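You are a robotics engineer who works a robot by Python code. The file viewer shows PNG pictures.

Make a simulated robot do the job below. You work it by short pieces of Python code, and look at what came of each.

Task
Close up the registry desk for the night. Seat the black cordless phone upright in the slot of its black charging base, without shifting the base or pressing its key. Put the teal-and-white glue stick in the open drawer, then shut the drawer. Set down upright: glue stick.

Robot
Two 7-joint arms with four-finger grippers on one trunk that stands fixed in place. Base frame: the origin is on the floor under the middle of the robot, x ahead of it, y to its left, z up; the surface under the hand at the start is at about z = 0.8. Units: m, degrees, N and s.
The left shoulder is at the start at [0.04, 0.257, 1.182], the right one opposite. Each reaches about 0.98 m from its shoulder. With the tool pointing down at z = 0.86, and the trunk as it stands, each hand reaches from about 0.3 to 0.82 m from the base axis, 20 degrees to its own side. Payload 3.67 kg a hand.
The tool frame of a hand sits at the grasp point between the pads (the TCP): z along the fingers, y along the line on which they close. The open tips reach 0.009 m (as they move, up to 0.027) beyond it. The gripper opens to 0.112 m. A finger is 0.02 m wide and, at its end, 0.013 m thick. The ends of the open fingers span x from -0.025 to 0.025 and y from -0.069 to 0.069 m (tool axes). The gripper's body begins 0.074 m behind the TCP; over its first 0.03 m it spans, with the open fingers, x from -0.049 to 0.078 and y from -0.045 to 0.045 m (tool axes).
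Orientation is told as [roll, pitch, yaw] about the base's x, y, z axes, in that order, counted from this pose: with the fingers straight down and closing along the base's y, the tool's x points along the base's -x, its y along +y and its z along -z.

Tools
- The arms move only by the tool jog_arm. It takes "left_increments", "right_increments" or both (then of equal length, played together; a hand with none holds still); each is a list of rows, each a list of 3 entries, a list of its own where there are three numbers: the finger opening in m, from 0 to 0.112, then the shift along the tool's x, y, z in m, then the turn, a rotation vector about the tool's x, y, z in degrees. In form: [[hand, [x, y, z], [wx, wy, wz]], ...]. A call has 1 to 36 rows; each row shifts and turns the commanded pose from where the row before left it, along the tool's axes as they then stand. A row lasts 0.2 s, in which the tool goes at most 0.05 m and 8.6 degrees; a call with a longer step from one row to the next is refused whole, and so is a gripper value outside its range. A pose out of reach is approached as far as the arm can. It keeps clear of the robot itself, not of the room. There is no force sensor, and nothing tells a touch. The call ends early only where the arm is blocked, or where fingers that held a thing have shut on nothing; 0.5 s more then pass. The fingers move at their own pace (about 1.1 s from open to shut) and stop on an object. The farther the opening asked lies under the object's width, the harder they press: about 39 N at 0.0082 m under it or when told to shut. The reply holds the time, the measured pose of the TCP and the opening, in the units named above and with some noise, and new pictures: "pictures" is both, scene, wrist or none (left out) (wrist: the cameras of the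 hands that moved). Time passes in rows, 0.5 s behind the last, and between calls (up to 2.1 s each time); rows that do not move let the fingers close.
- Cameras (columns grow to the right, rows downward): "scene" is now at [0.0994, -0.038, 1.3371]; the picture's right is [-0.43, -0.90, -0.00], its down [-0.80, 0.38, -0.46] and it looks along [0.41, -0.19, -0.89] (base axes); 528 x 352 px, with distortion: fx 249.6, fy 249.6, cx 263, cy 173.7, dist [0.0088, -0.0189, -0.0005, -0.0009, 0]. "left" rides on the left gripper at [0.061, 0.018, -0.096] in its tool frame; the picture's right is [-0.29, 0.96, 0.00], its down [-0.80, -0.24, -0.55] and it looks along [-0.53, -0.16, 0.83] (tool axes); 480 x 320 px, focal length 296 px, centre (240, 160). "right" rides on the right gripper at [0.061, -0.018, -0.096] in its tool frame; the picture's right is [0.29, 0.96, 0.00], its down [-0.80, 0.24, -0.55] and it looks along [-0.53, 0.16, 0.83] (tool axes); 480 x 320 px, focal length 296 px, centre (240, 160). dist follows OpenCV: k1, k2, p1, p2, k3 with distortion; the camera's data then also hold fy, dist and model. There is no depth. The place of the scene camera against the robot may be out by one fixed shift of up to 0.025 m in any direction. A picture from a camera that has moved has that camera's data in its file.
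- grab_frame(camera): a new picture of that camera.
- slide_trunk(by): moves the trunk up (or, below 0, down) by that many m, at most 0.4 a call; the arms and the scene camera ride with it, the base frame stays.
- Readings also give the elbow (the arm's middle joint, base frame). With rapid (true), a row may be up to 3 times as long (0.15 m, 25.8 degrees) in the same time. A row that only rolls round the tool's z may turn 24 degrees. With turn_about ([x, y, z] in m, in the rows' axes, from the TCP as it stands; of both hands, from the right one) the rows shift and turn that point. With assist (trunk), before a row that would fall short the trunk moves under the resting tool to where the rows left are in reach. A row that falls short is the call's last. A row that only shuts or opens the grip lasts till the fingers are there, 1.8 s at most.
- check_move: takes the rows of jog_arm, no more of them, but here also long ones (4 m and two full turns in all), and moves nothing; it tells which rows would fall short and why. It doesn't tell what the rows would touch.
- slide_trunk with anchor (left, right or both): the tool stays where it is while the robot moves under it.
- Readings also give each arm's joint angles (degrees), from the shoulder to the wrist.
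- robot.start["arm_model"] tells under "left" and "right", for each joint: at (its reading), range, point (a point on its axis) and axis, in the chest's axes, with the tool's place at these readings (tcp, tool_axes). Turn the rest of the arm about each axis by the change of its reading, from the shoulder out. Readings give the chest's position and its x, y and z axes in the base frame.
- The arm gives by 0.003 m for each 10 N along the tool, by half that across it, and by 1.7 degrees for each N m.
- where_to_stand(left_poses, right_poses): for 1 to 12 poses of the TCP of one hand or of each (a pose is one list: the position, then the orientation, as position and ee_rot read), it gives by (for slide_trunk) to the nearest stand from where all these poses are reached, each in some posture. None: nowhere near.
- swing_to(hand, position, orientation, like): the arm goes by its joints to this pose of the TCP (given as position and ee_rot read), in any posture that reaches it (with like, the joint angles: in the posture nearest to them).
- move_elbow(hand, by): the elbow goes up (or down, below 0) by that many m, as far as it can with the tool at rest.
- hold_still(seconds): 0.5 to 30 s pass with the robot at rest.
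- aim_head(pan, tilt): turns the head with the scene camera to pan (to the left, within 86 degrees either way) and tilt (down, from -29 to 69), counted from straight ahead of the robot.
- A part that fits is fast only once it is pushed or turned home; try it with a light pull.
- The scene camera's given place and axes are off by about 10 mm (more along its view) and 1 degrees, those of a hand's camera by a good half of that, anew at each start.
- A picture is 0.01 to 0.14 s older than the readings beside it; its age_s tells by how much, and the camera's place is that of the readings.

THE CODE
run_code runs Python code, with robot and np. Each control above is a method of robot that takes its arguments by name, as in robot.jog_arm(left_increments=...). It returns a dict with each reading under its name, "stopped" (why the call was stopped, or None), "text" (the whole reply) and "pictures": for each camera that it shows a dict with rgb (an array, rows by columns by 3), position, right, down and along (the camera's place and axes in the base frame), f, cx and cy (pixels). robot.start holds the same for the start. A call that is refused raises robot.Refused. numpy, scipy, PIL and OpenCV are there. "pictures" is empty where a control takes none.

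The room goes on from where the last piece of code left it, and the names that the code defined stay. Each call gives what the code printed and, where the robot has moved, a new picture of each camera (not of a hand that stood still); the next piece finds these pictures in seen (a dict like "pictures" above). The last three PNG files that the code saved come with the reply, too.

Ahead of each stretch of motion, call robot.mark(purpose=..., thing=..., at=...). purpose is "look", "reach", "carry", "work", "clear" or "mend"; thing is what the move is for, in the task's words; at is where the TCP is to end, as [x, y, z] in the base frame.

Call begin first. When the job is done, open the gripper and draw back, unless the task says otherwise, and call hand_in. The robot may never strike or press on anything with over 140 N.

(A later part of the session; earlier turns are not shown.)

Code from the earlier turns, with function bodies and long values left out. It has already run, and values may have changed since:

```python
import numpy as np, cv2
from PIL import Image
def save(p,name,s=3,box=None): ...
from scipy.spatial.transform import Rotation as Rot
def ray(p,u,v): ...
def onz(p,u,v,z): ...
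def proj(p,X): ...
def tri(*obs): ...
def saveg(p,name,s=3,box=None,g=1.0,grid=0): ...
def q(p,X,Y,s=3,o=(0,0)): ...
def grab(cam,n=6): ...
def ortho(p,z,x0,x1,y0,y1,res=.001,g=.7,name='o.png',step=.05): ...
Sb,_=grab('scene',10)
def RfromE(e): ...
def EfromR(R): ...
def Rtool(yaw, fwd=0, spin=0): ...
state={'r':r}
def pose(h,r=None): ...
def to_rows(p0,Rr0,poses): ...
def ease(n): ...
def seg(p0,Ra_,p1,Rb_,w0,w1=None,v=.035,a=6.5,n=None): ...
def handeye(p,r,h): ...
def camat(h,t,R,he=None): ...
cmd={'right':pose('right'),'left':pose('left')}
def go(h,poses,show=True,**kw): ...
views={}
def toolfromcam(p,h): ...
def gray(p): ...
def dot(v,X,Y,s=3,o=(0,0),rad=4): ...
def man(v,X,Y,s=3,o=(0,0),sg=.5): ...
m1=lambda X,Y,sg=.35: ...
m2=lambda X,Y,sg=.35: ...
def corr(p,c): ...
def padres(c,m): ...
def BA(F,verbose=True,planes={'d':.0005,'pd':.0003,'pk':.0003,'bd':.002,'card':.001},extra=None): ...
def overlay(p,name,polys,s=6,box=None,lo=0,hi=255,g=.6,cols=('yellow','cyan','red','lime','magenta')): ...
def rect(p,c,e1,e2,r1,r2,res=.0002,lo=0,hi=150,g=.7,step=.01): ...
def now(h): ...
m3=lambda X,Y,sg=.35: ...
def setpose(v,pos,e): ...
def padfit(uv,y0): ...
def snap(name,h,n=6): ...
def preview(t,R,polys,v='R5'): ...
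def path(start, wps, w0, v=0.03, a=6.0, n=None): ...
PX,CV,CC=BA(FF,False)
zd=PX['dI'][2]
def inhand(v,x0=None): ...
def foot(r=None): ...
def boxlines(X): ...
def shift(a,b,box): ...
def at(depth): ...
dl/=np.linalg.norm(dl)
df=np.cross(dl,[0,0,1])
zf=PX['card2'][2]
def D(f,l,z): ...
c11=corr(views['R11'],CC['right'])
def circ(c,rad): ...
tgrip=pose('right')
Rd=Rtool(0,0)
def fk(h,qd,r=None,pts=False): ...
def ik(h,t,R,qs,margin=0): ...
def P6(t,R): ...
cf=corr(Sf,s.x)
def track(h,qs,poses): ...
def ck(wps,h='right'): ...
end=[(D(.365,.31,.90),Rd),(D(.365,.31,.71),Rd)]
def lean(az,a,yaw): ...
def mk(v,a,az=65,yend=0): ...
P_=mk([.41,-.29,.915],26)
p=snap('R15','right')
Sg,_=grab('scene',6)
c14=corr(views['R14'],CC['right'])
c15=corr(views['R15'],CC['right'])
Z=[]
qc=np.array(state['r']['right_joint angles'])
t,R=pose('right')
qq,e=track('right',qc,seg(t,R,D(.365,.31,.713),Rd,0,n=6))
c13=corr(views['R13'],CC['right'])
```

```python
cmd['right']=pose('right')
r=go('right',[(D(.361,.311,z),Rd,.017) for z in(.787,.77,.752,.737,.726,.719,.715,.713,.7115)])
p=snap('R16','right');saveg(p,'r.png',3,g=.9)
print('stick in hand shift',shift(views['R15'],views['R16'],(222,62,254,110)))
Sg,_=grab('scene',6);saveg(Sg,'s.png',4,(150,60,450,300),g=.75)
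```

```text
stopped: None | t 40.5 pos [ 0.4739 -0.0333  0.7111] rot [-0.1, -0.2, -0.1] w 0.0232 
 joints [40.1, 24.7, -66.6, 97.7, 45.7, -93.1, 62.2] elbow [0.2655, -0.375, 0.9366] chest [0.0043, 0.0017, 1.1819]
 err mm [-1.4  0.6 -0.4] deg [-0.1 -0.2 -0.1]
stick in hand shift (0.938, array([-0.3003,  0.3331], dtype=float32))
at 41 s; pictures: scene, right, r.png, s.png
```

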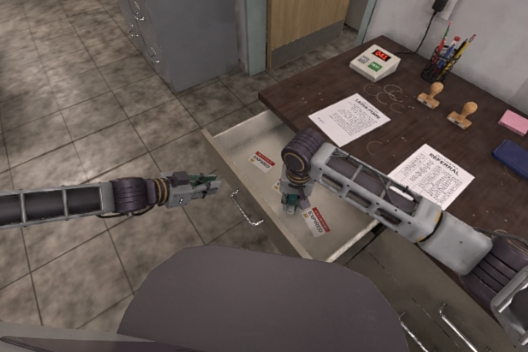

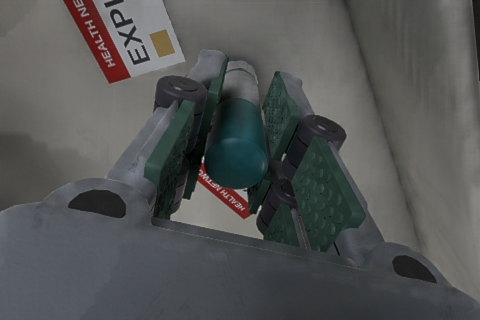

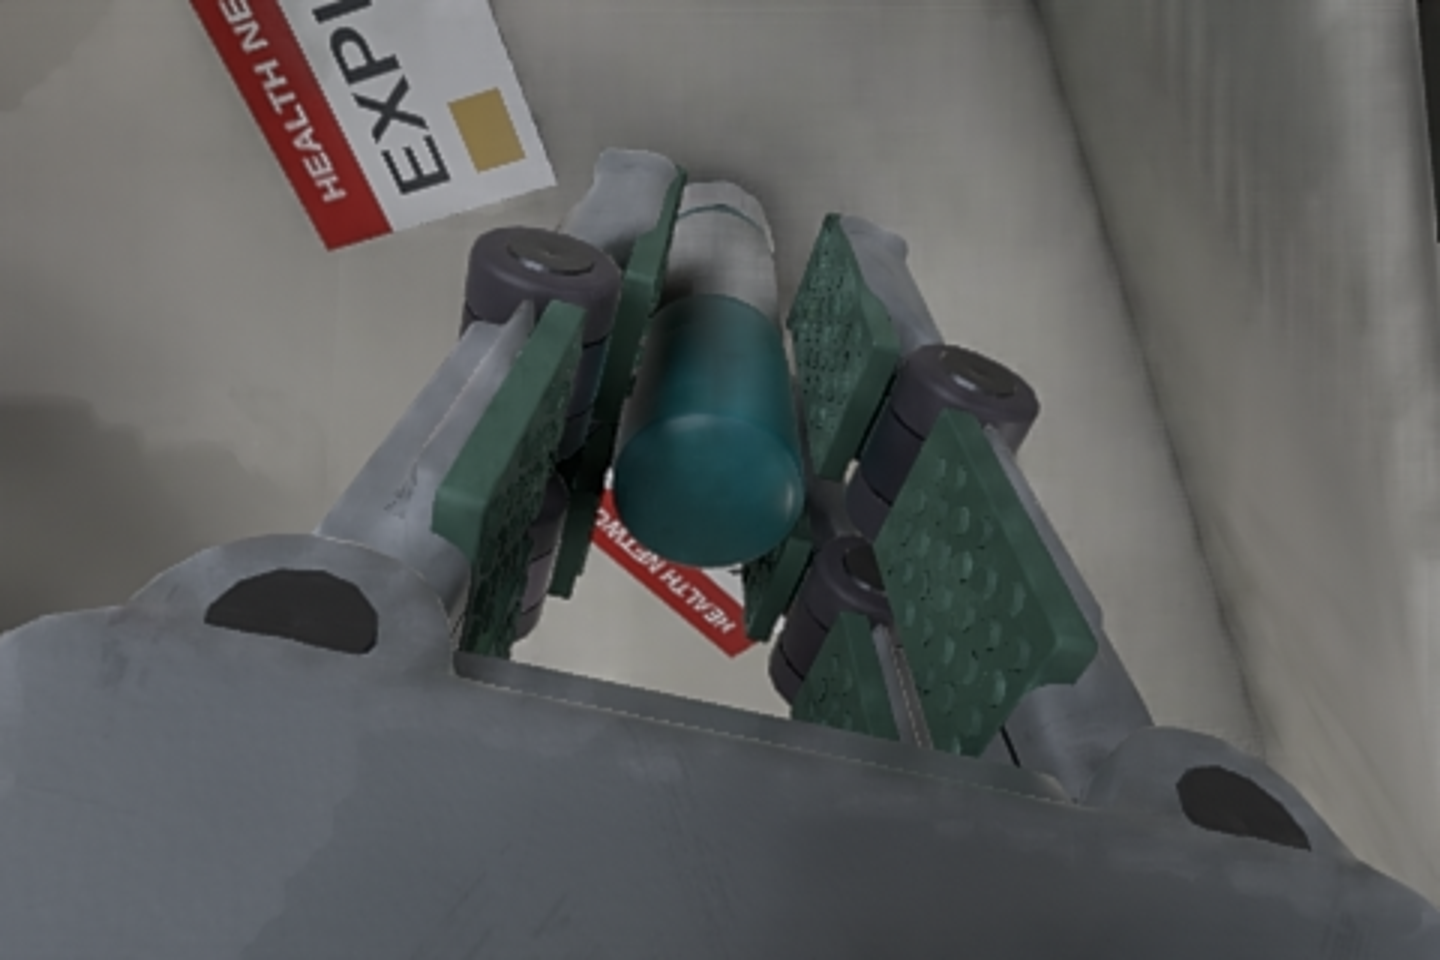

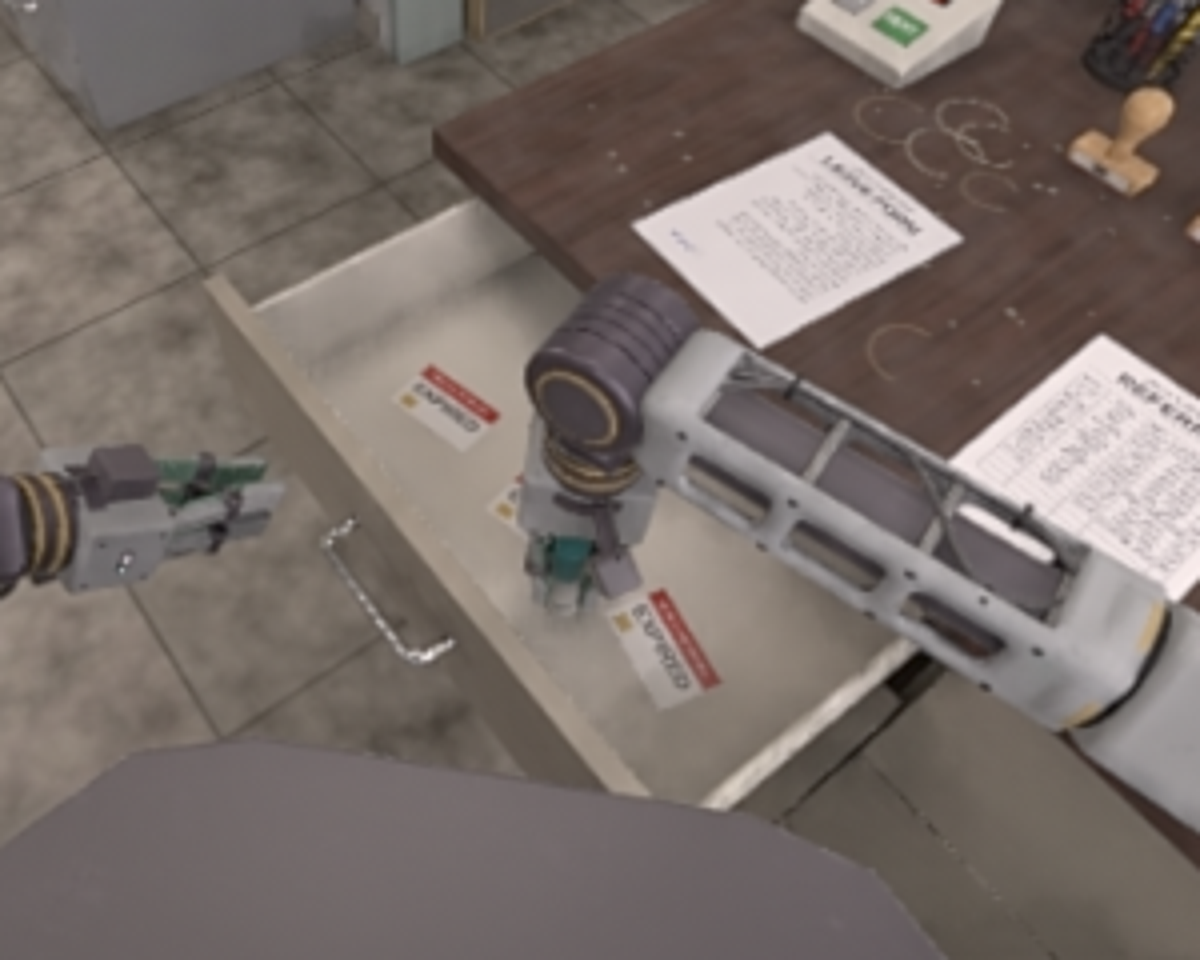

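```python
c16=corr(views['R16'],CC['right'])
A14=[(1296,157),(1215,235),(1324,170),(1244,217)];A15=[(581,49),(461,141),(627,88),(509,126)];A16=[(486,130),(328,252),(556,183),(393,232)]
for a,b,c in zip(A14,A15,A16):
    X,e=tri(q(c14,*a),q(c15,*b),q(c16,*c));X2,e2=tri(q(c15,*b),q(c16,*c));print(X,X2,e2)
for z in(.630,.632,.634,.636):
    print(z,[round(float(np.linalg.norm(onz(*q(c,*A[1]),z)-onz(*q(c,*A[2]),z))),4) for c,A in((c14,A14),(c15,A15),(c16,A16))])
print('floor crease f',[onz(*q(c16,*a),.634)@df for a in((1032,0),(1130,310),(1250,690))])
a=overlay(c13,None,[],10,(210,45,275,100),0,255,.9);b=overlay(c16,None,[],10,(210,45,275,100),0,160,.9)
Image.fromarray(np.hstack([a,b])).save('o.png')
```

```text
[ 0.4662 -0.0837  0.6353] [ 0.4683 -0.0847  0.6287] [array([-0.2, -0.3]), array([0.3, 0.4])]
[ 0.5009 -0.1127  0.6366] [ 0.5029 -0.1141  0.6319] [array([-0.1, -0.2]), array([0.2, 0.2])]
[ 0.4727 -0.0687  0.6353] [ 0.4754 -0.0695  0.6262] [array([0.1, 0.1]), array([-0.1, -0.1])]
[ 0.4932 -0.1     0.635 ] [ 0.4949 -0.1011  0.6303] [array([-0.1, -0.2]), array([0.2, 0.2])]
0.63 [0.0527, 0.0536, 0.0546]
0.632 [0.0525, 0.0532, 0.054]
0.634 [0.0523, 0.0528, 0.0534]
0.636 [0.052, 0.0524, 0.0529]
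floor crease f [np.float64(0.28717949746316324), np.float64(0.28674215695882643), np.float64(0.28589822635041423)]
at 41 s; pictures: o.png
```

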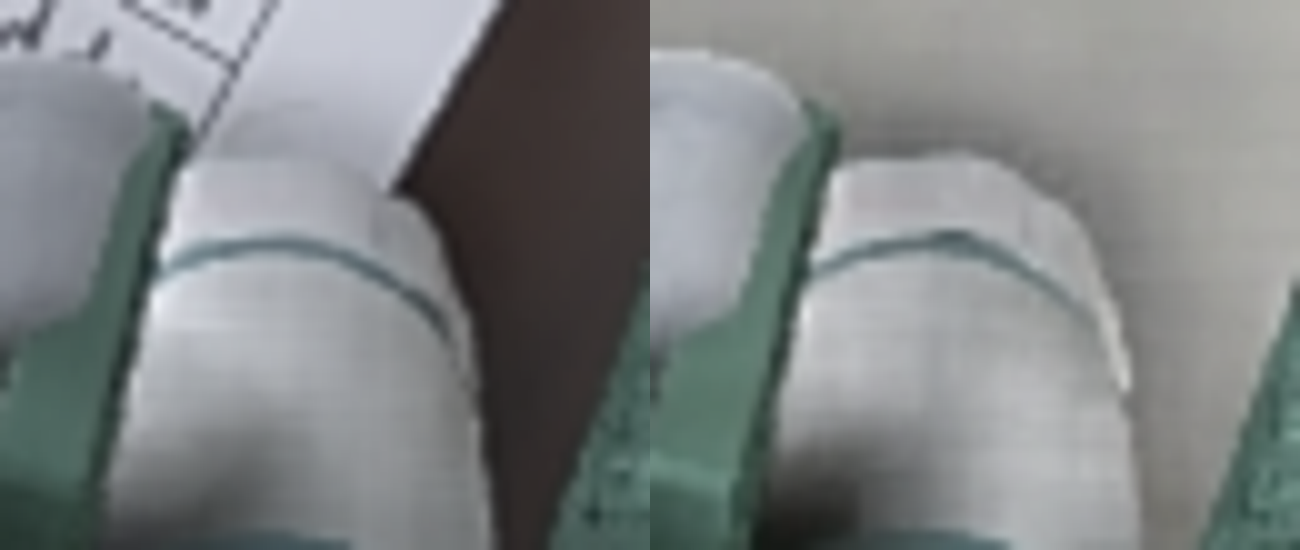

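```python
cmd['right']=pose('right');t,R=cmd['right']
r=go('right',[(t-[0,0,.0015],Rd,.017),(t-[0,0,.003],Rd,.017)])
p=snap('R17','right');saveg(p,'r.png',3,g=.9)
print('stick in hand shift',shift(views['R16'],views['R17'],(222,66,254,110)),'card',shift(views['R16'],views['R17'],(100,20,180,70)))
t2,R2_=pose('right');c17=corr(p,CC['right']);X=onz(c16,140,45,.633);print('predicted card shift',proj(c17,X)[0]-[140,45], 'for 3mm',proj(c16,X+[0,0,.003])[0]-[140,45])
```

```text
stopped: None | t 41.1 pos [ 0.4749 -0.0318  0.7115] rot [0.2, 0.2, 0.2] w 0.0232 
 joints [40.1, 24.5, -66.5, 97.3, 46.2, -93.0, 61.6] elbow [0.2637, -0.3751, 0.9354] chest [0.0032, 0.0017, 1.1808]
 err mm [1.  1.5 3.4] deg [0.2 0.2 0.2]
stick in hand shift (0.978, array([-0.1198, -0.165 ], dtype=float32)) card (0.977, array([-1.8176, -0.3611], dtype=float32))
predicted card shift [-2.9924 -2.2731] for 3mm [-1.4446  1.2742]
at 41 s; pictures: scene, r.png
```

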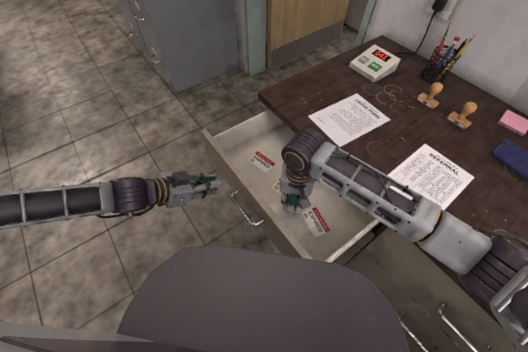

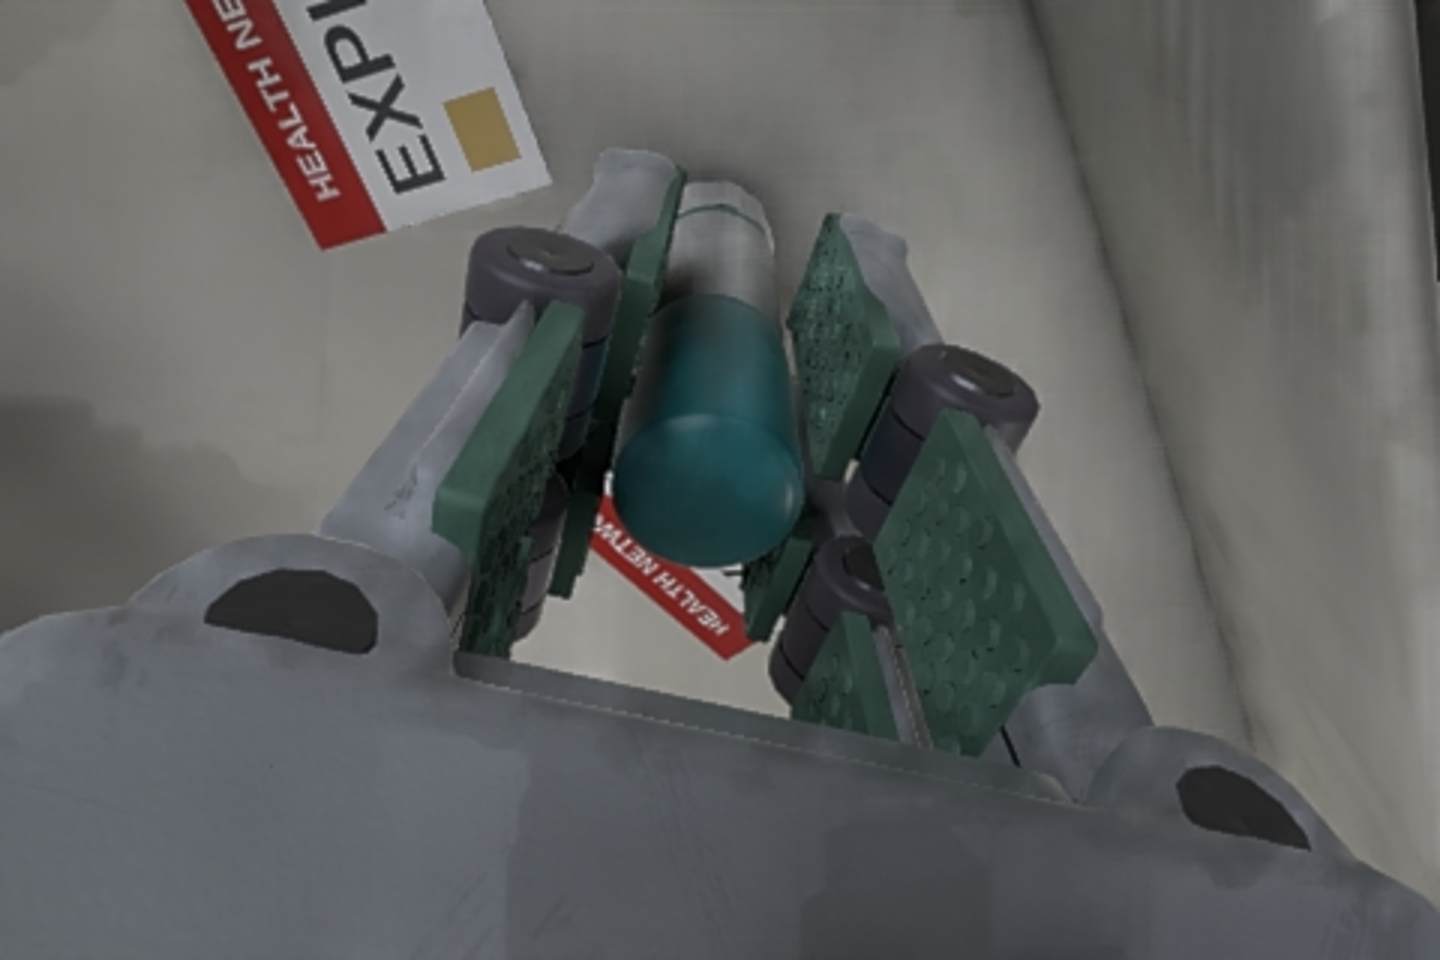

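```python
cmd['right']=pose('right');t,R=cmd['right']
t1=t+[0,0,.0025];rest=D(.375,.25,.90)
P_=[(t1,R,.017),(t1,R,.027),(t1,R,.058)]+path((t1,R),[(t1+[0,0,.075],R,.058),(rest,Rtool(-15,8),.075)],.058,v=.025)
print(robot.check_move(right_increments=to_rows(t,R,P_))['text'])
robot.mark(purpose='clear',thing='teal-and-white glue stick',at=[float(x) for x in rest])
r=go('right',P_)
p=snap('R18','right');saveg(p,'r.png',3,g=.9)
Sg,_=grab('scene',6);saveg(Sg,'s.png',4,(150,60,450,300),g=.75)
print(r['text'])
```

```text
every row is in reach
stopped: None | t 44.7 pos [ 0.4419 -0.0881  0.897 ] rot [0.0, -8.1, -15.0] w 0.0751 
 joints [58.0, 39.2, -68.2, 123.8, 61.1, -103.4, 90.3] elbow [0.292, -0.4576, 1.0362] chest [0.0033, 0.0011, 1.1801]
 err mm [-0.3 -1.1 -3. ] deg [-0.03 -0.1  -0.  ]
time: 44.7
left_position: [0.481, 0.2161, 0.7205]
left_ee_rot: [-0.4, -54.7, -44.8]
left_width: 0.0138
left_joint angles: [31.0, 72.7, -76.3, 114.7, -165.2, 6.3, -138.6]
left_elbow: [0.1134, 0.5846, 1.0707]
right_position: [0.4419, -0.0881, 0.897]
right_ee_rot: [0.0, -8.1, -15.0]
right_width: 0.0751
right_joint angles: [58.0, 39.2, -68.2, 123.8, 61.1, -103.4, 90.3]
right_elbow: [0.292, -0.4576, 1.0362]
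right joints allow a turn about the tool's z of: [90.0, -270.0]
trunk travel left (down, up): [-0.303, 0.211]
chest position: [0.0033, 0.0011, 1.1801]
chest axes: [[1.0, 0.0, -0.0037], [0.0, 1.0, -0.0009], [0.0037, 0.0009, 1.0]]
head pan, tilt: [7.9, 55.9]
at 45 s; pictures: scene, right, r.png, s.png
```

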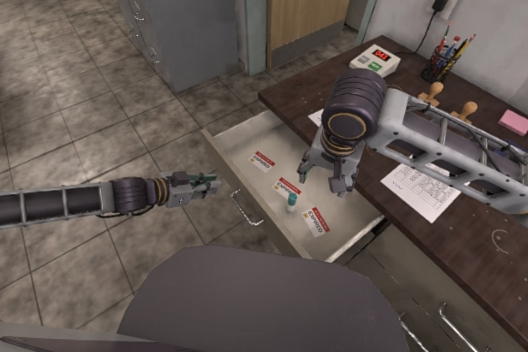

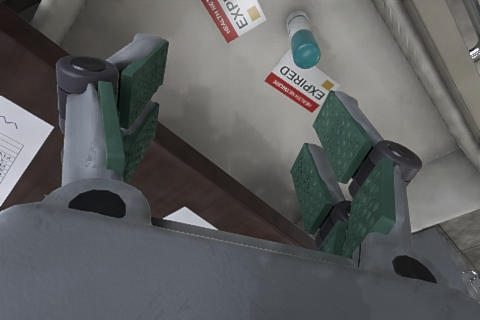

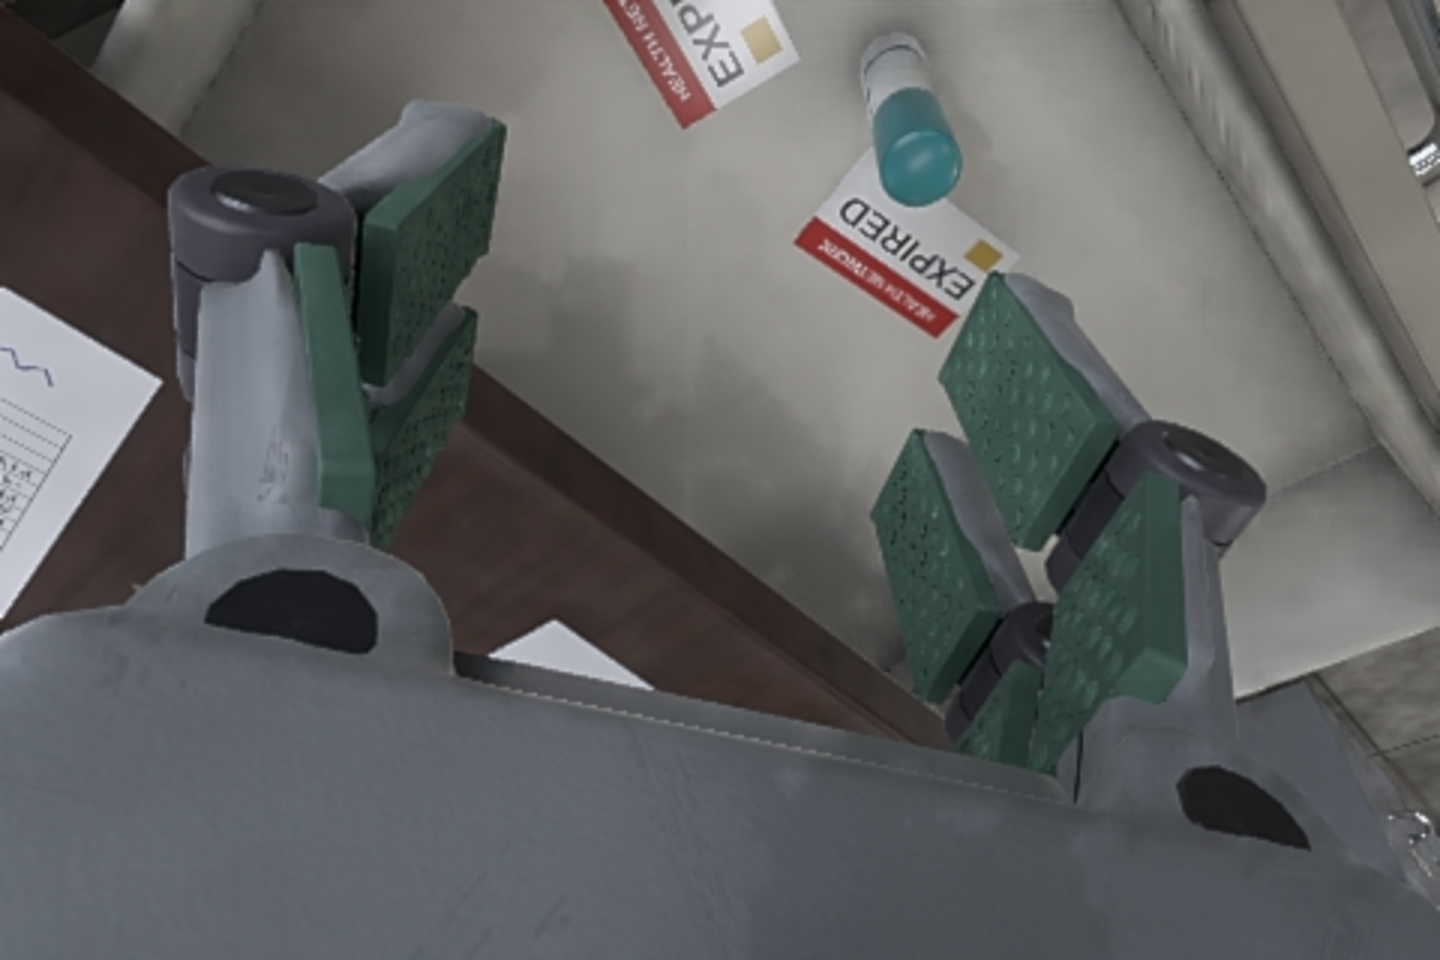

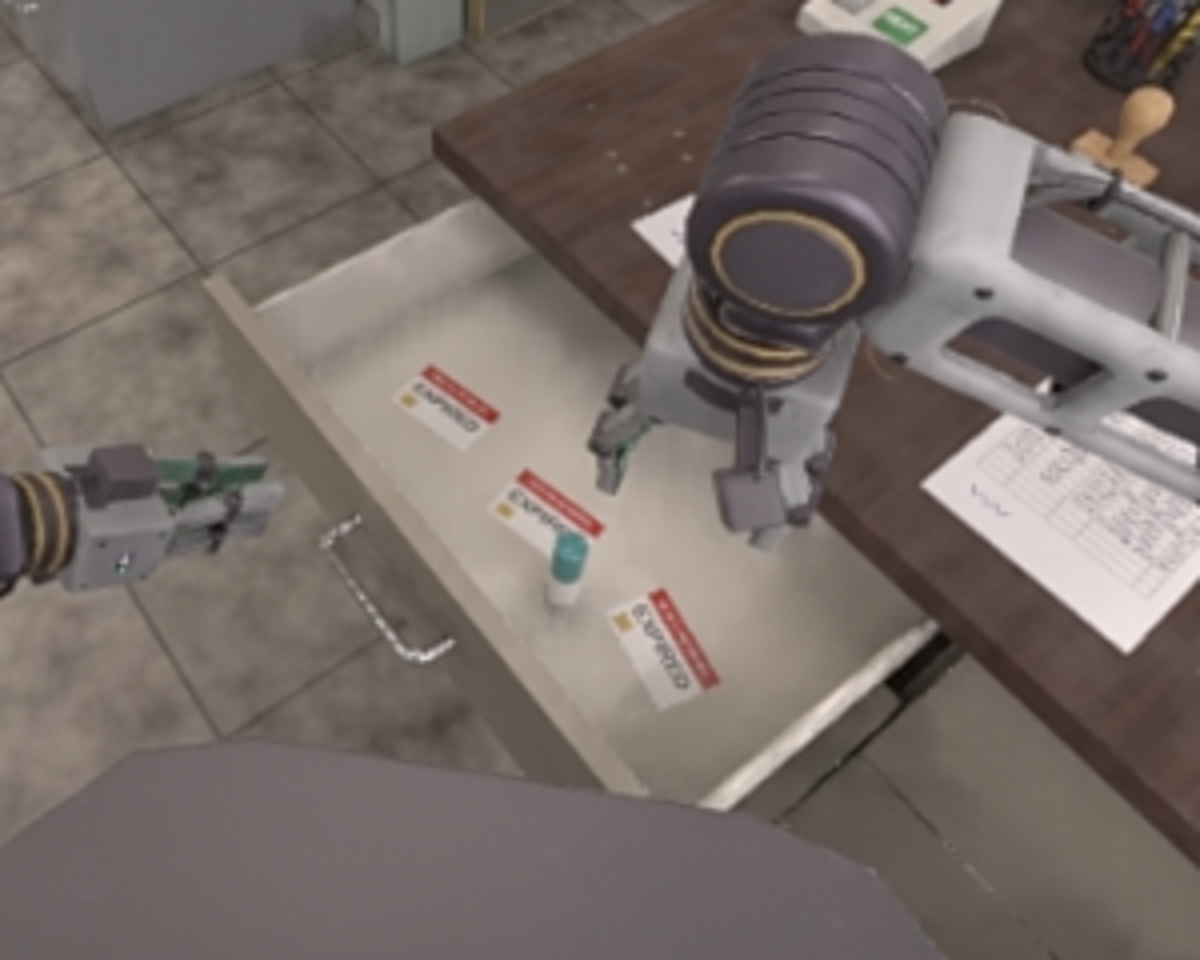

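```python
c18=corr(views['R18'],CC['right']);cl1=corr(views['L1'],CC['left'])
def onf(p,u,v,f):
    o_,d_=ray(p,u,v);X=o_+d_*(f-o_@df)/(d_@df);return np.array([X@df,X@dl,X[2]])
def DD(X):return np.array([X@df,X@dl,X[2]])
print('front top/bottom edge from left cam',[onf(*q(cl1,*a,2),.258) for a in((0,570),(500,467),(950,367),(0,188),(300,88),(540,3))])
print('handle foot',onf(*q(cl1,335,275,2),.258))
for z in(.755,.765):print('front top outer edge from right cam',[DD(onz(*q(c18,*a),z)) for a in((1325,0),(1440,245))],'inner',[DD(onz(*q(c18,*a),z)) for a in((1232,0),(1440,395))])
for z in(.61,.62,.63):print('seam',DD(onz(*q(CV['Sa'],862,537),z)),DD(onz(*q(cf,1097,746),z)))
for z in(.685,.695):print('next handle',DD(onz(*q(CV['Sa'],1072,556),z)),DD(onz(*q(cf,1335,913),z)),'own',DD(onz(*q(cf,715,572),z)))
t,R=pose('left');print(DD(t))
ql=np.array(state['r']['left_joint angles'])
for Rx,nm in((Rtool(-45,55),'55'),(Rtool(-45,42),'42'),(Rtool(-38,50),'y-38'),(Rtool(-52,50),'y-52'),(Rtool(-45,65),'65')):
    qq=ql;out=[]
    for tt,RR,_ in seg(t,R,D(.22,.49,.72),Rx,0,n=3)+seg(D(.22,.49,.72),Rx,D(.48,.49,.72),Rx,0,n=6):
        qq,e=ik('left',tt,RR,qq,1);out.append((int(qq[4]),int(qq[5]),round(e,1)))
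    print(nm,out)
```

```text
front top/bottom edge from left cam [array([0.258 , 0.2861, 0.7616]), array([0.258 , 0.4777, 0.7623]), array([0.258 , 0.6086, 0.7609]), array([0.258 , 0.3175, 0.6235]), array([0.258 , 0.4412, 0.6242]), array([0.258 , 0.5252, 0.6232])]
handle foot [0.258  0.4385 0.6893]
front top outer edge from right cam [array([0.2609, 0.3303, 0.755 ]), array([0.2608, 0.4166, 0.755 ])] inner [array([0.2767, 0.3155, 0.755 ]), array([0.2769, 0.4733, 0.755 ])]
front top outer edge from right cam [array([0.2631, 0.3247, 0.765 ]), array([0.2631, 0.4075, 0.765 ])] inner [array([0.2783, 0.3105, 0.765 ]), array([0.2785, 0.4618, 0.765 ])]
seam [0.4703 0.0905 0.61  ] [0.4729 0.0927 0.61  ]
seam [0.4653 0.0899 0.62  ] [0.4677 0.0928 0.62  ]
seam [0.4604 0.0892 0.63  ] [0.4625 0.0929 0.63  ]
next handle [ 0.4852 -0.1089  0.685 ] [ 0.4845 -0.1112  0.685 ] own [0.2573 0.442  0.685 ]
next handle [ 0.4795 -0.1065  0.695 ] [ 0.4785 -0.108   0.695 ] own [0.2548 0.4368 0.695 ]
[0.1889 0.4923 0.7205]
55 [(-162, 7, np.float64(0.0)), (-162, 8, np.float64(0.0)), (-162, 8, np.float64(0.0)), (-159, 10, np.float64(0.0)), (-156, 13, np.float64(0.0)), (-152, 14, np.float64(0.0)), (-148, 15, np.float64(0.0)), (-145, 14, np.float64(0.0)), (-141, 13, np.float64(0.0))]
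42 [(-154, 10, np.float64(0.0)), (-143, 17, np.float64(0.0)), (-138, 23, np.float64(0.0)), (-137, 24, np.float64(0.0)), (-135, 27, np.float64(0.0)), (-132, 28, np.float64(0.0)), (-128, 29, np.float64(0.0)), (-124, 29, np.float64(0.0)), (-120, 29, np.float64(0.0))]
y-38 [(-162, 10, np.float64(0.0)), (-162, 16, np.float64(0.0)), (-162, 21, np.float64(0.0)), (-160, 23, np.float64(0.0)), (-157, 25, np.float64(0.0)), (-153, 27, np.float64(0.0)), (-150, 28, np.float64(0.0)), (-147, 28, np.float64(0.0)), (-145, 27, np.float64(0.0))]
y-52 [(-157, 6, np.float64(0.0)), (-150, 5, np.float64(0.0)), (-145, 5, np.float64(0.0)), (-144, 6, np.float64(0.0)), (-142, 7, np.float64(0.0)), (-139, 8, np.float64(0.0)), (-134, 6, np.float64(0.0)), (-129, 4, np.float64(0.0)), (-126, 0, np.float64(0.0))]
65 [(-162, 4, np.float64(0.0)), (-162, 1, np.float64(0.0)), (-162, 0, np.float64(0.0)), (-162, 1, np.float64(0.0)), (-160, 3, np.float64(0.0)), (-158, 5, np.float64(0.0)), (-156, 6, np.float64(0.0)), (-154, 6, np.float64(0.0)), (-153, 5, np.float64(0.0))]
at 45 s; pictures: none, as the robot has not moved
```

```python
cmd['left']=pose('left');Rl=Rtool(-45,42);wl=.014
P_=seg(*cmd['left'],D(.212,.49,.715),Rl,wl,n=4)
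steps=[4,4,4,4,6,8,10,12,13,14,14,14,14,13,12,10,8,6,4,2]
P_+=[(D(f,.49,.715),Rl,wl) for f in .212+np.cumsum(steps)/1000]
ckk=robot.check_move(left_increments=to_rows(*cmd['left'],P_+[(D(.48,.49,.715),Rl,wl)]))['text'];print(ckk)
if ckk.startswith('every'):
    robot.mark(purpose='work',thing='drawer',at=[float(x) for x in D(.465,.49,.715)])
    r=go('left',P_);print(DD(pose('left')[0]))
    p=snap('R19','right');saveg(p,'r.png',3,g=.75)
    Sg,_=grab('scene',6);saveg(Sg,'s.png',4,(150,60,450,300),g=.75)
```

```text
every row is in reach
stopped: None | t 49.8 pos [0.6204 0.0718 0.716 ] rot [0.0, -42.2, -45.0] w 0.0138 
 joints [59.7, 42.0, -92.7, 93.3, -131.8, 28.4, -156.7] elbow [0.2835, 0.4692, 1.0369] chest [0.0053, 0.0004, 1.1808]
 err mm [-0.2 -2.3  1. ] deg [-0.14 -0.14  0.  ]
[0.3895 0.4882 0.716 ]
at 50 s; pictures: scene, left, r.png, s.png
```

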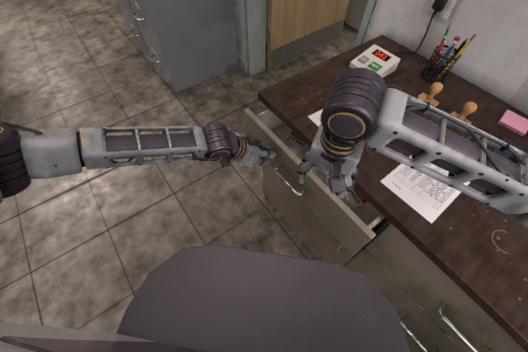

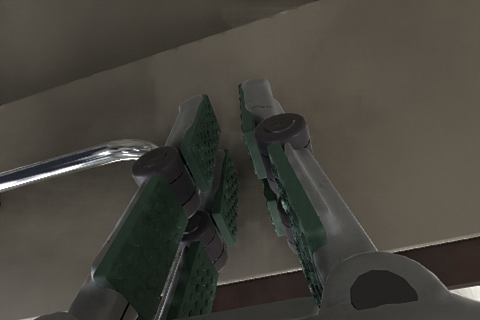

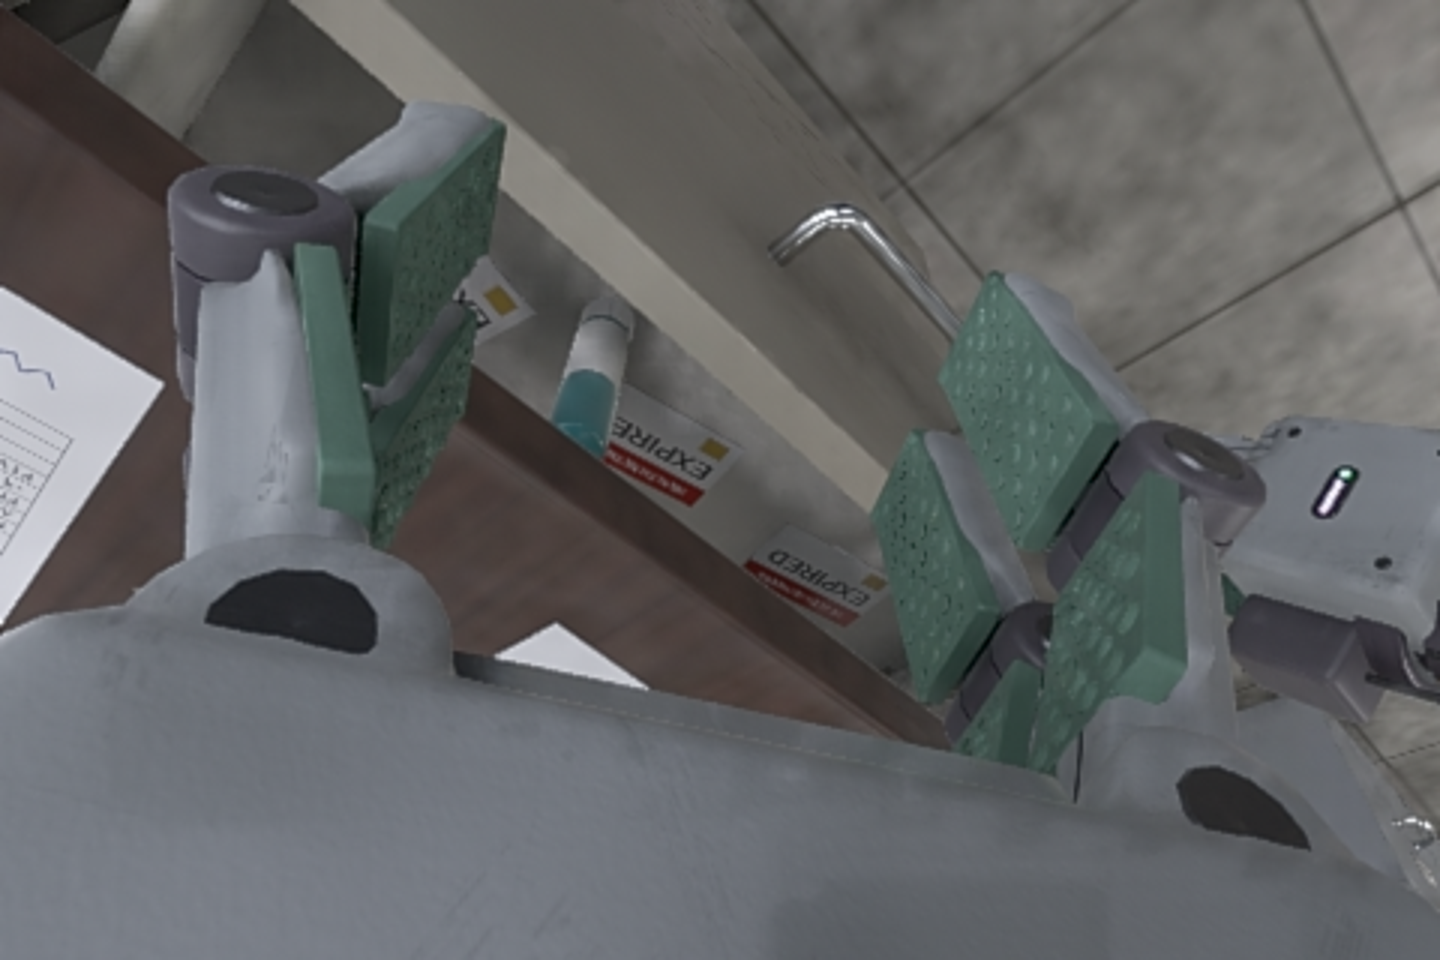

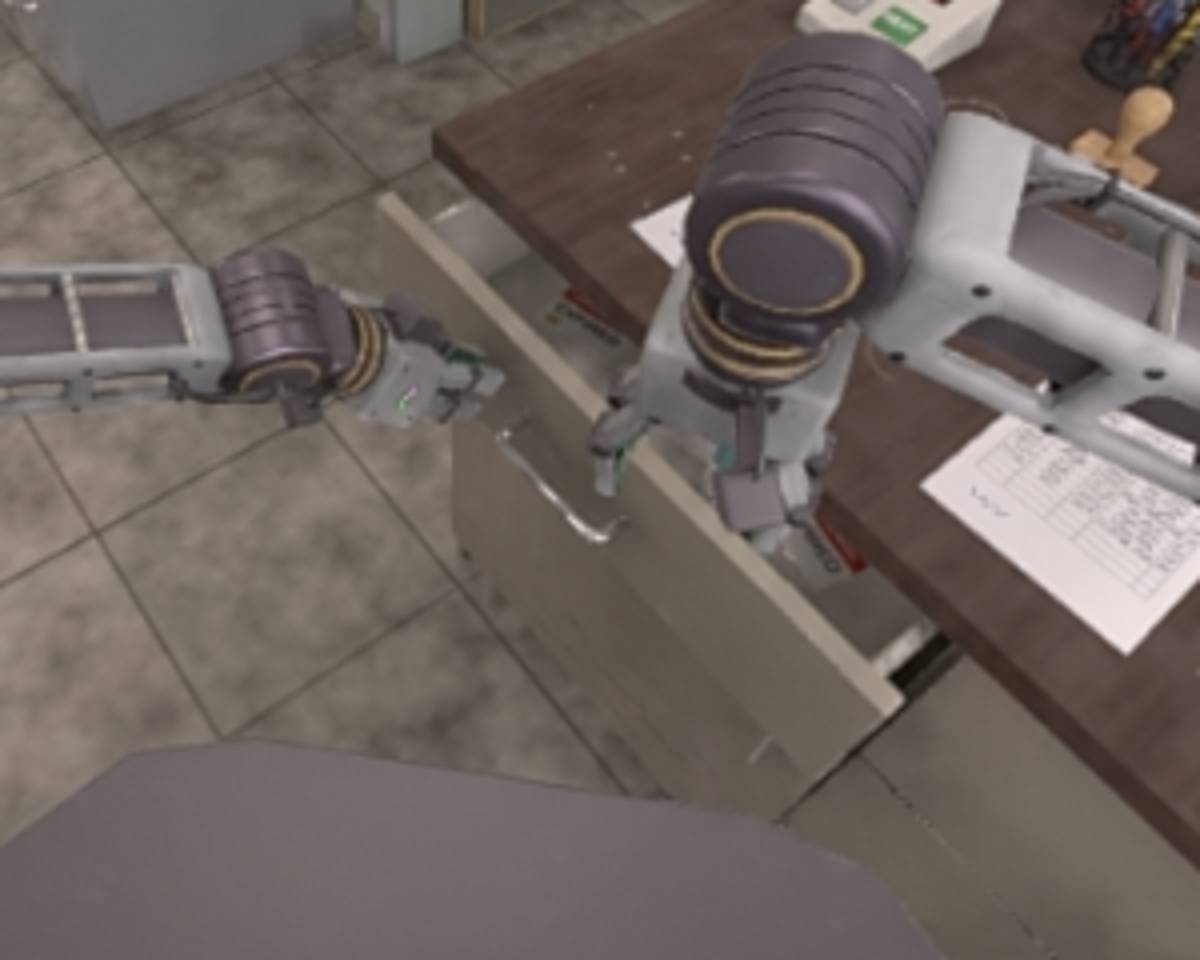

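```python
c19=corr(views['R19'],CC['right']);cg=dict(cf);cg['rgb']=Sg['rgb']
print('front outer top edge',[DD(onz(*q(c19,*a),.762)) for a in((358,0),(700,305),(890,470))],'inner',[DD(onz(*q(c19,*a),.762)) for a in((290,0),(640,315))])
print('card',DD(onz(*q(c18,761,39),.634)),DD(onz(*q(c19,500,299),.634)),'stick foot',DD(onz(*q(c18,893,65),.634)),DD(onz(*q(c19,606,322),.634)))
t,R=pose('left')
X,e=tri(q(c19,1238,630),q(cg,440,335,4,(150,60)));print('box',DD(X),R.T@(X-t),e)
print('desk edge top',DD(onz(*q(c19,700,590),zd)),'under',onf(*q(c19,700,535),.491))
X,e=tri(q(c19,885,198),q(cg,458,545,4,(150,60)));print('cabinet foot',DD(X),e)
X,e=tri(q(c14,880,78),q(cf,1097,746));print('seam?',DD(X),e)
saveg(views['R14'],'a.png',10,(255,0,345,65),g=.7,grid=10);saveg(Sg,'b.png',10,(335,190,425,275),g=.6,grid=10)
saveg(Sb,'c.png',10,(125,290,215,352),g=.6,grid=10)
```

```text
front outer top edge [array([0.4295, 0.1693, 0.762 ]), array([0.4275, 0.2859, 0.762 ]), array([0.4246, 0.3771, 0.762 ])] inner [array([0.4419, 0.1577, 0.762 ]), array([0.4436, 0.276 , 0.762 ])]
card [0.39   0.2694 0.634 ] [0.556  0.2689 0.634 ] stick foot [0.3592 0.3108 0.634 ] [0.5281 0.311  0.634 ]
box [0.36   0.4701 0.8076] [-0.0397 -0.0182 -0.0876] [array([ 0.6, -1.1]), array([ 0.2, -0.4])]
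desk edge top [0.4888 0.3512 0.7978] under [0.491  0.3508 0.7706]
cabinet foot [0.5178 0.6219 0.0548] [array([4.1, 5.7]), array([2.2, 3.4])]
seam? [0.4923 0.1007 0.583 ] [array([-1.9, -6.5]), array([-0.9, -3.1])]
at 50 s; pictures: a.png, b.png, c.png
```

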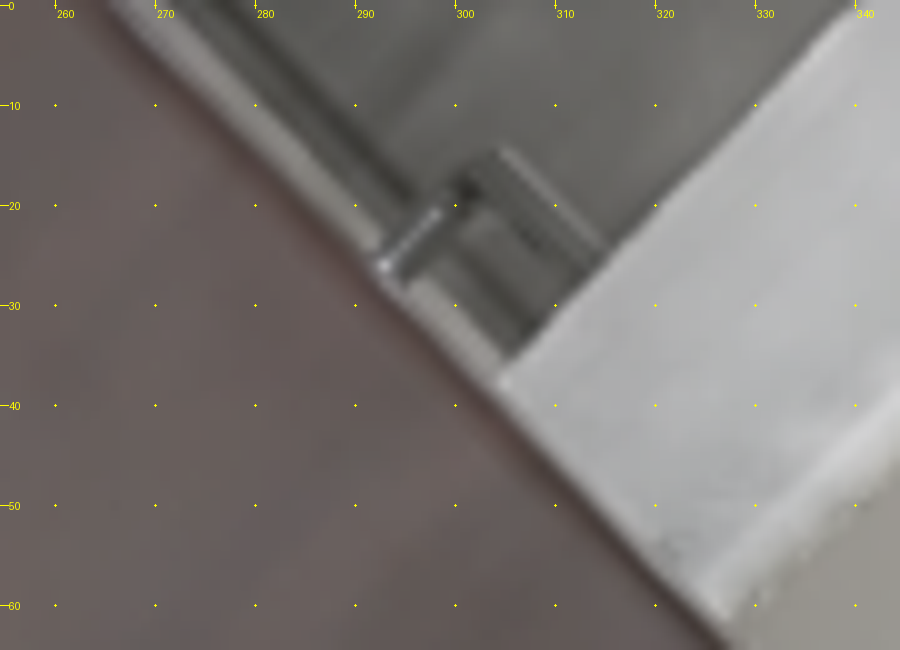

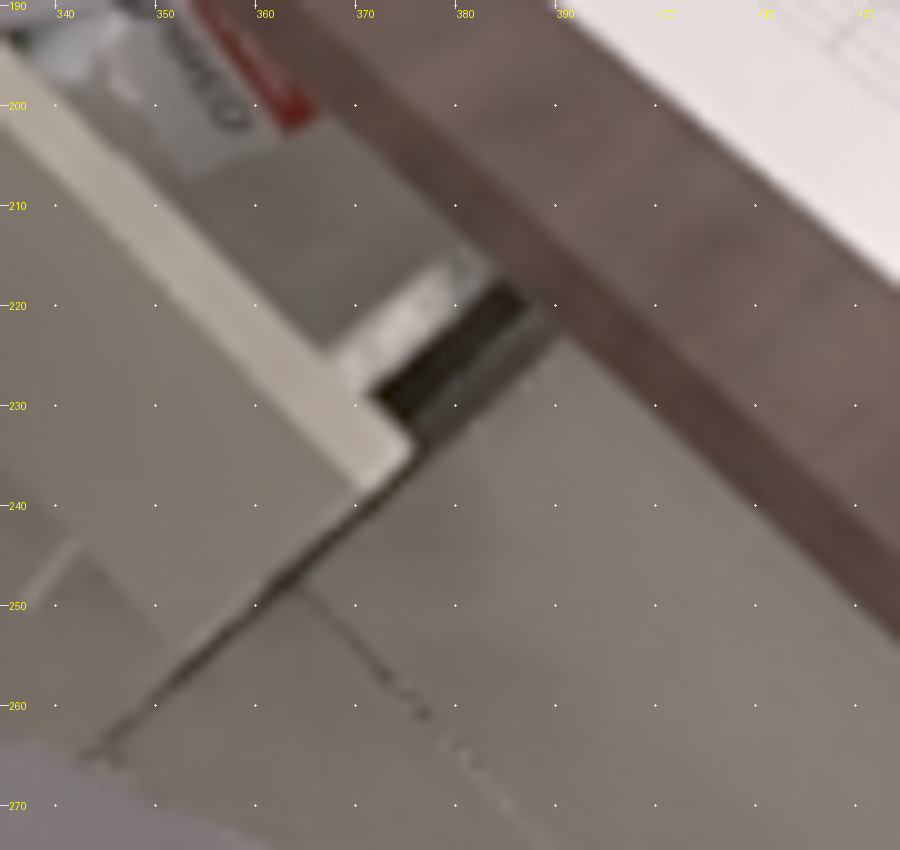

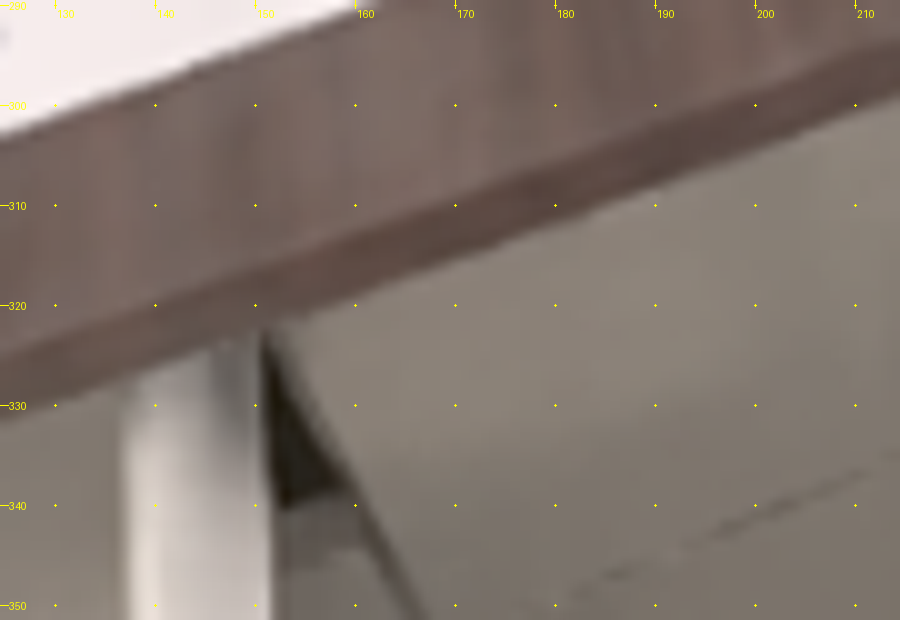

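```python
p=snap('L2','left');cl2=corr(p,CC['left'])
for f_ in(.49,.50,.51,.52):
    print(f_,'bottom edge z: R19',[round(onf(*q(c19,*a),f_)[2],3) for a in((722,0),(885,198))],'scene',[round(onf(*q(cg,*a,4,(150,60)),f_)[2],3) for a in((455,535),(600,705))],
      'seam',onf(cg,363.5,248,f_),onf(*q(CV['Sa'],862,537),f_)[1:],onf(CV['Sb'],200,342.3,f_)[2].round(3),
      'door handle foot',onf(*q(cl1,80,103,2),f_)[1:])
print('door handle top',DD(tri((cg,342.5,243.5),(c14,293.5,27))[0]),tri((cg,342.5,243.5),(c14,293.5,27))[1])
print('next handle foot',DD(tri(q(CV['Sa'],1072,556),q(cf,1335,913),q(CV['Sb'],718,922))[0]))
for v,uv in((CV['Sb'],(161,341)),(CV['Sb'],(166,351)),(cg,(355,255)),(CV['Sa'],(284,186))):
    print([onf(v,*uv,f_)[1].round(4) for f_ in(.49,.50,.51,.52)])
print(DD(c14['position']),[DD(onz(c14,*uv,.08)) for uv in((276,0),(296,20),(304,14),(315,25))])
saveg(views['R19'],'a.png',6,(200,0,340,110),g=.7,grid=10);saveg(Sg,'b.png',8,(250,150,360,275),g=.7,grid=10)
```

```text
0.49 bottom edge z: R19 [np.float64(0.154), np.float64(0.177)] scene [np.float64(0.165), np.float64(0.171)] seam [0.49   0.0959 0.5699] [0.093  0.5702] 0.572 door handle foot [0.1625 0.4472]
0.5 bottom edge z: R19 [np.float64(0.105), np.float64(0.13)] scene [np.float64(0.135), np.float64(0.142)] seam [0.5    0.0958 0.5505] [0.0943 0.55  ] 0.548 door handle foot [0.1541 0.4405]
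0.51 bottom edge z: R19 [np.float64(0.057), np.float64(0.083)] scene [np.float64(0.106), np.float64(0.113)] seam [0.51   0.0957 0.5311] [0.0955 0.5298] 0.525 door handle foot [0.1457 0.4338]
0.52 bottom edge z: R19 [np.float64(0.008), np.float64(0.035)] scene [np.float64(0.076), np.float64(0.084)] seam [0.52   0.0957 0.5118] [0.0968 0.5096] 0.501 door handle foot [0.1373 0.4271]
door handle top [0.5043 0.1495 0.4425] [array([0.3, 1. ]), array([0.6, 1.8])]
next handle foot [ 0.5077 -0.121   0.647 ]
[np.float64(0.0926), np.float64(0.0963), np.float64(0.1), np.float64(0.1038)]
[np.float64(0.0933), np.float64(0.0971), np.float64(0.1008), np.float64(0.1046)]
[np.float64(0.0968), np.float64(0.0967), np.float64(0.0967), np.float64(0.0967)]
[np.float64(0.0974), np.float64(0.0988), np.float64(0.1002), np.float64(0.1016)]
[ 0.4785 -0.0071  1.0676] [array([0.5006, 0.1419, 0.08  ]), array([0.4984, 0.2262, 0.08  ]), array([0.4712, 0.232 , 0.08  ]), array([0.4694, 0.2805, 0.08  ])]
at 50 s; pictures: a.png, b.png
```

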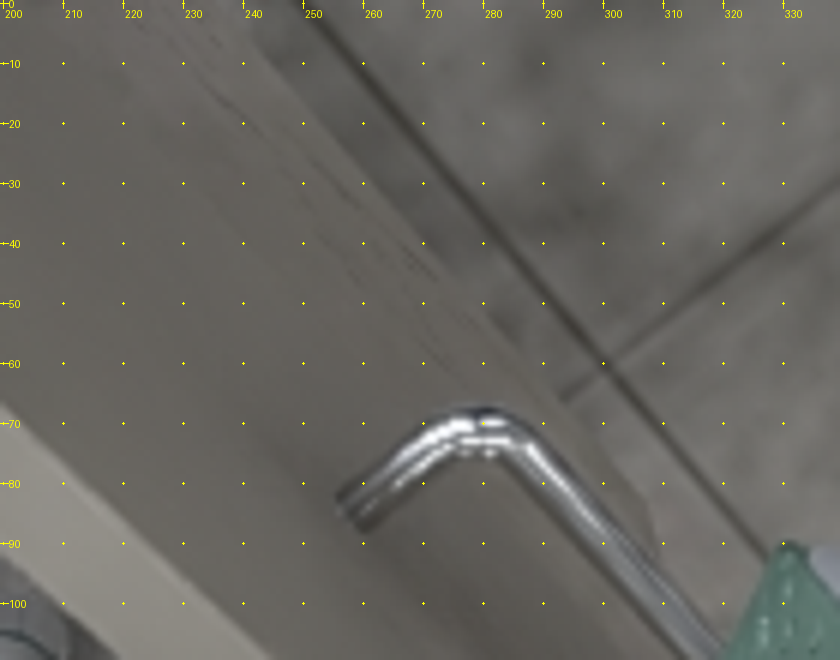

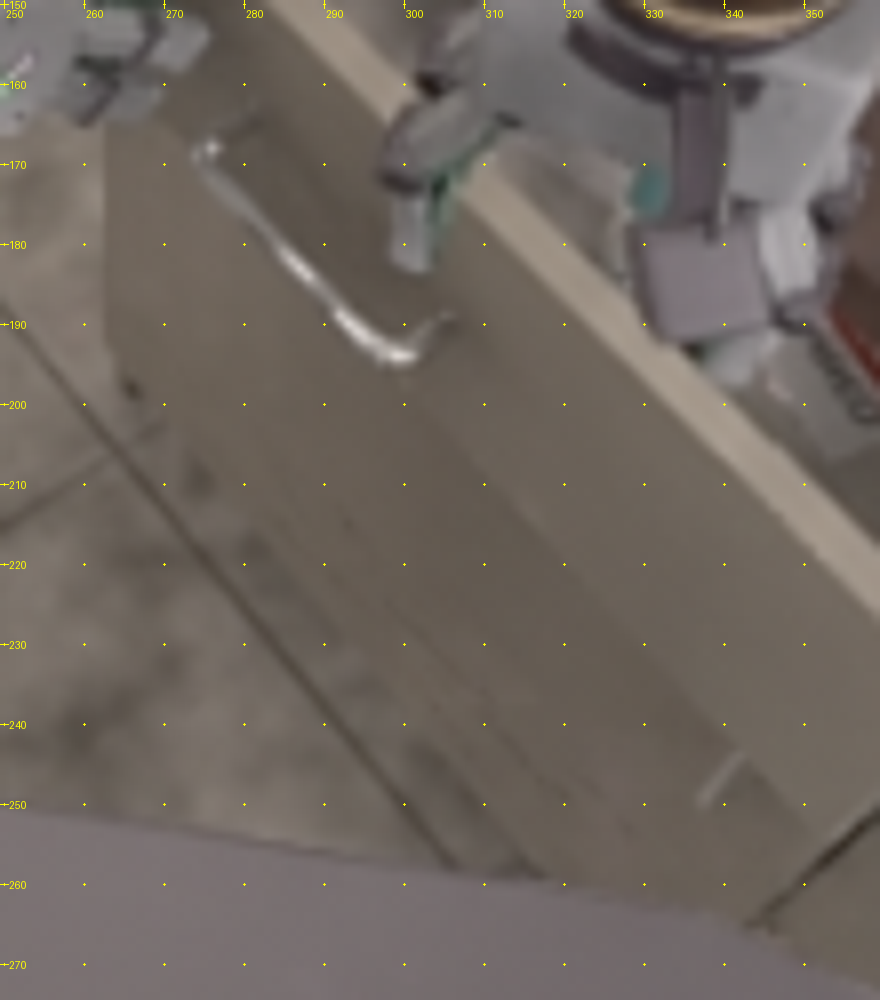

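```python
cmd['left']=pose('left');f0=DD(cmd['left'][0])[0]
steps=[3,5,7,9,9,9,8,7,5,4,3,2.5,2.5,2.5]
P_=[(D(f,.4885,.716),Rl,wl) for f in f0+np.cumsum(steps)/1000]
robot.mark(purpose='work',thing='drawer',at=[float(x) for x in P_[-1][0]])
r=go('left',P_);print(DD(pose('left')[0]),DD(P_[-1][0]))
p=snap('R20','right');saveg(p,'r.png',3,g=.75)
p=snap('L3','left');saveg(p,'l.png',2,g=.6)
Sh,_=grab('scene',6);saveg(Sh,'s.png',4,(150,60,450,300),g=.7)
```

```text
stopped: None | t 52.9 pos [0.6746 0.0184 0.7171] rot [0.1, -42.2, -45.0] w 0.0138 
 joints [62.8, 30.2, -93.4, 79.7, -124.3, 28.2, -161.8] elbow [0.3263, 0.4044, 1.0334] chest [0.0056, -0.0, 1.1808]
 err mm [-0.2  0.3  1.1] deg [-0.09 -0.19  0.07]
[0.4655 0.4886 0.7171] [0.466  0.4885 0.716 ]
at 53 s; pictures: scene, left, r.png, l.png, s.png
```

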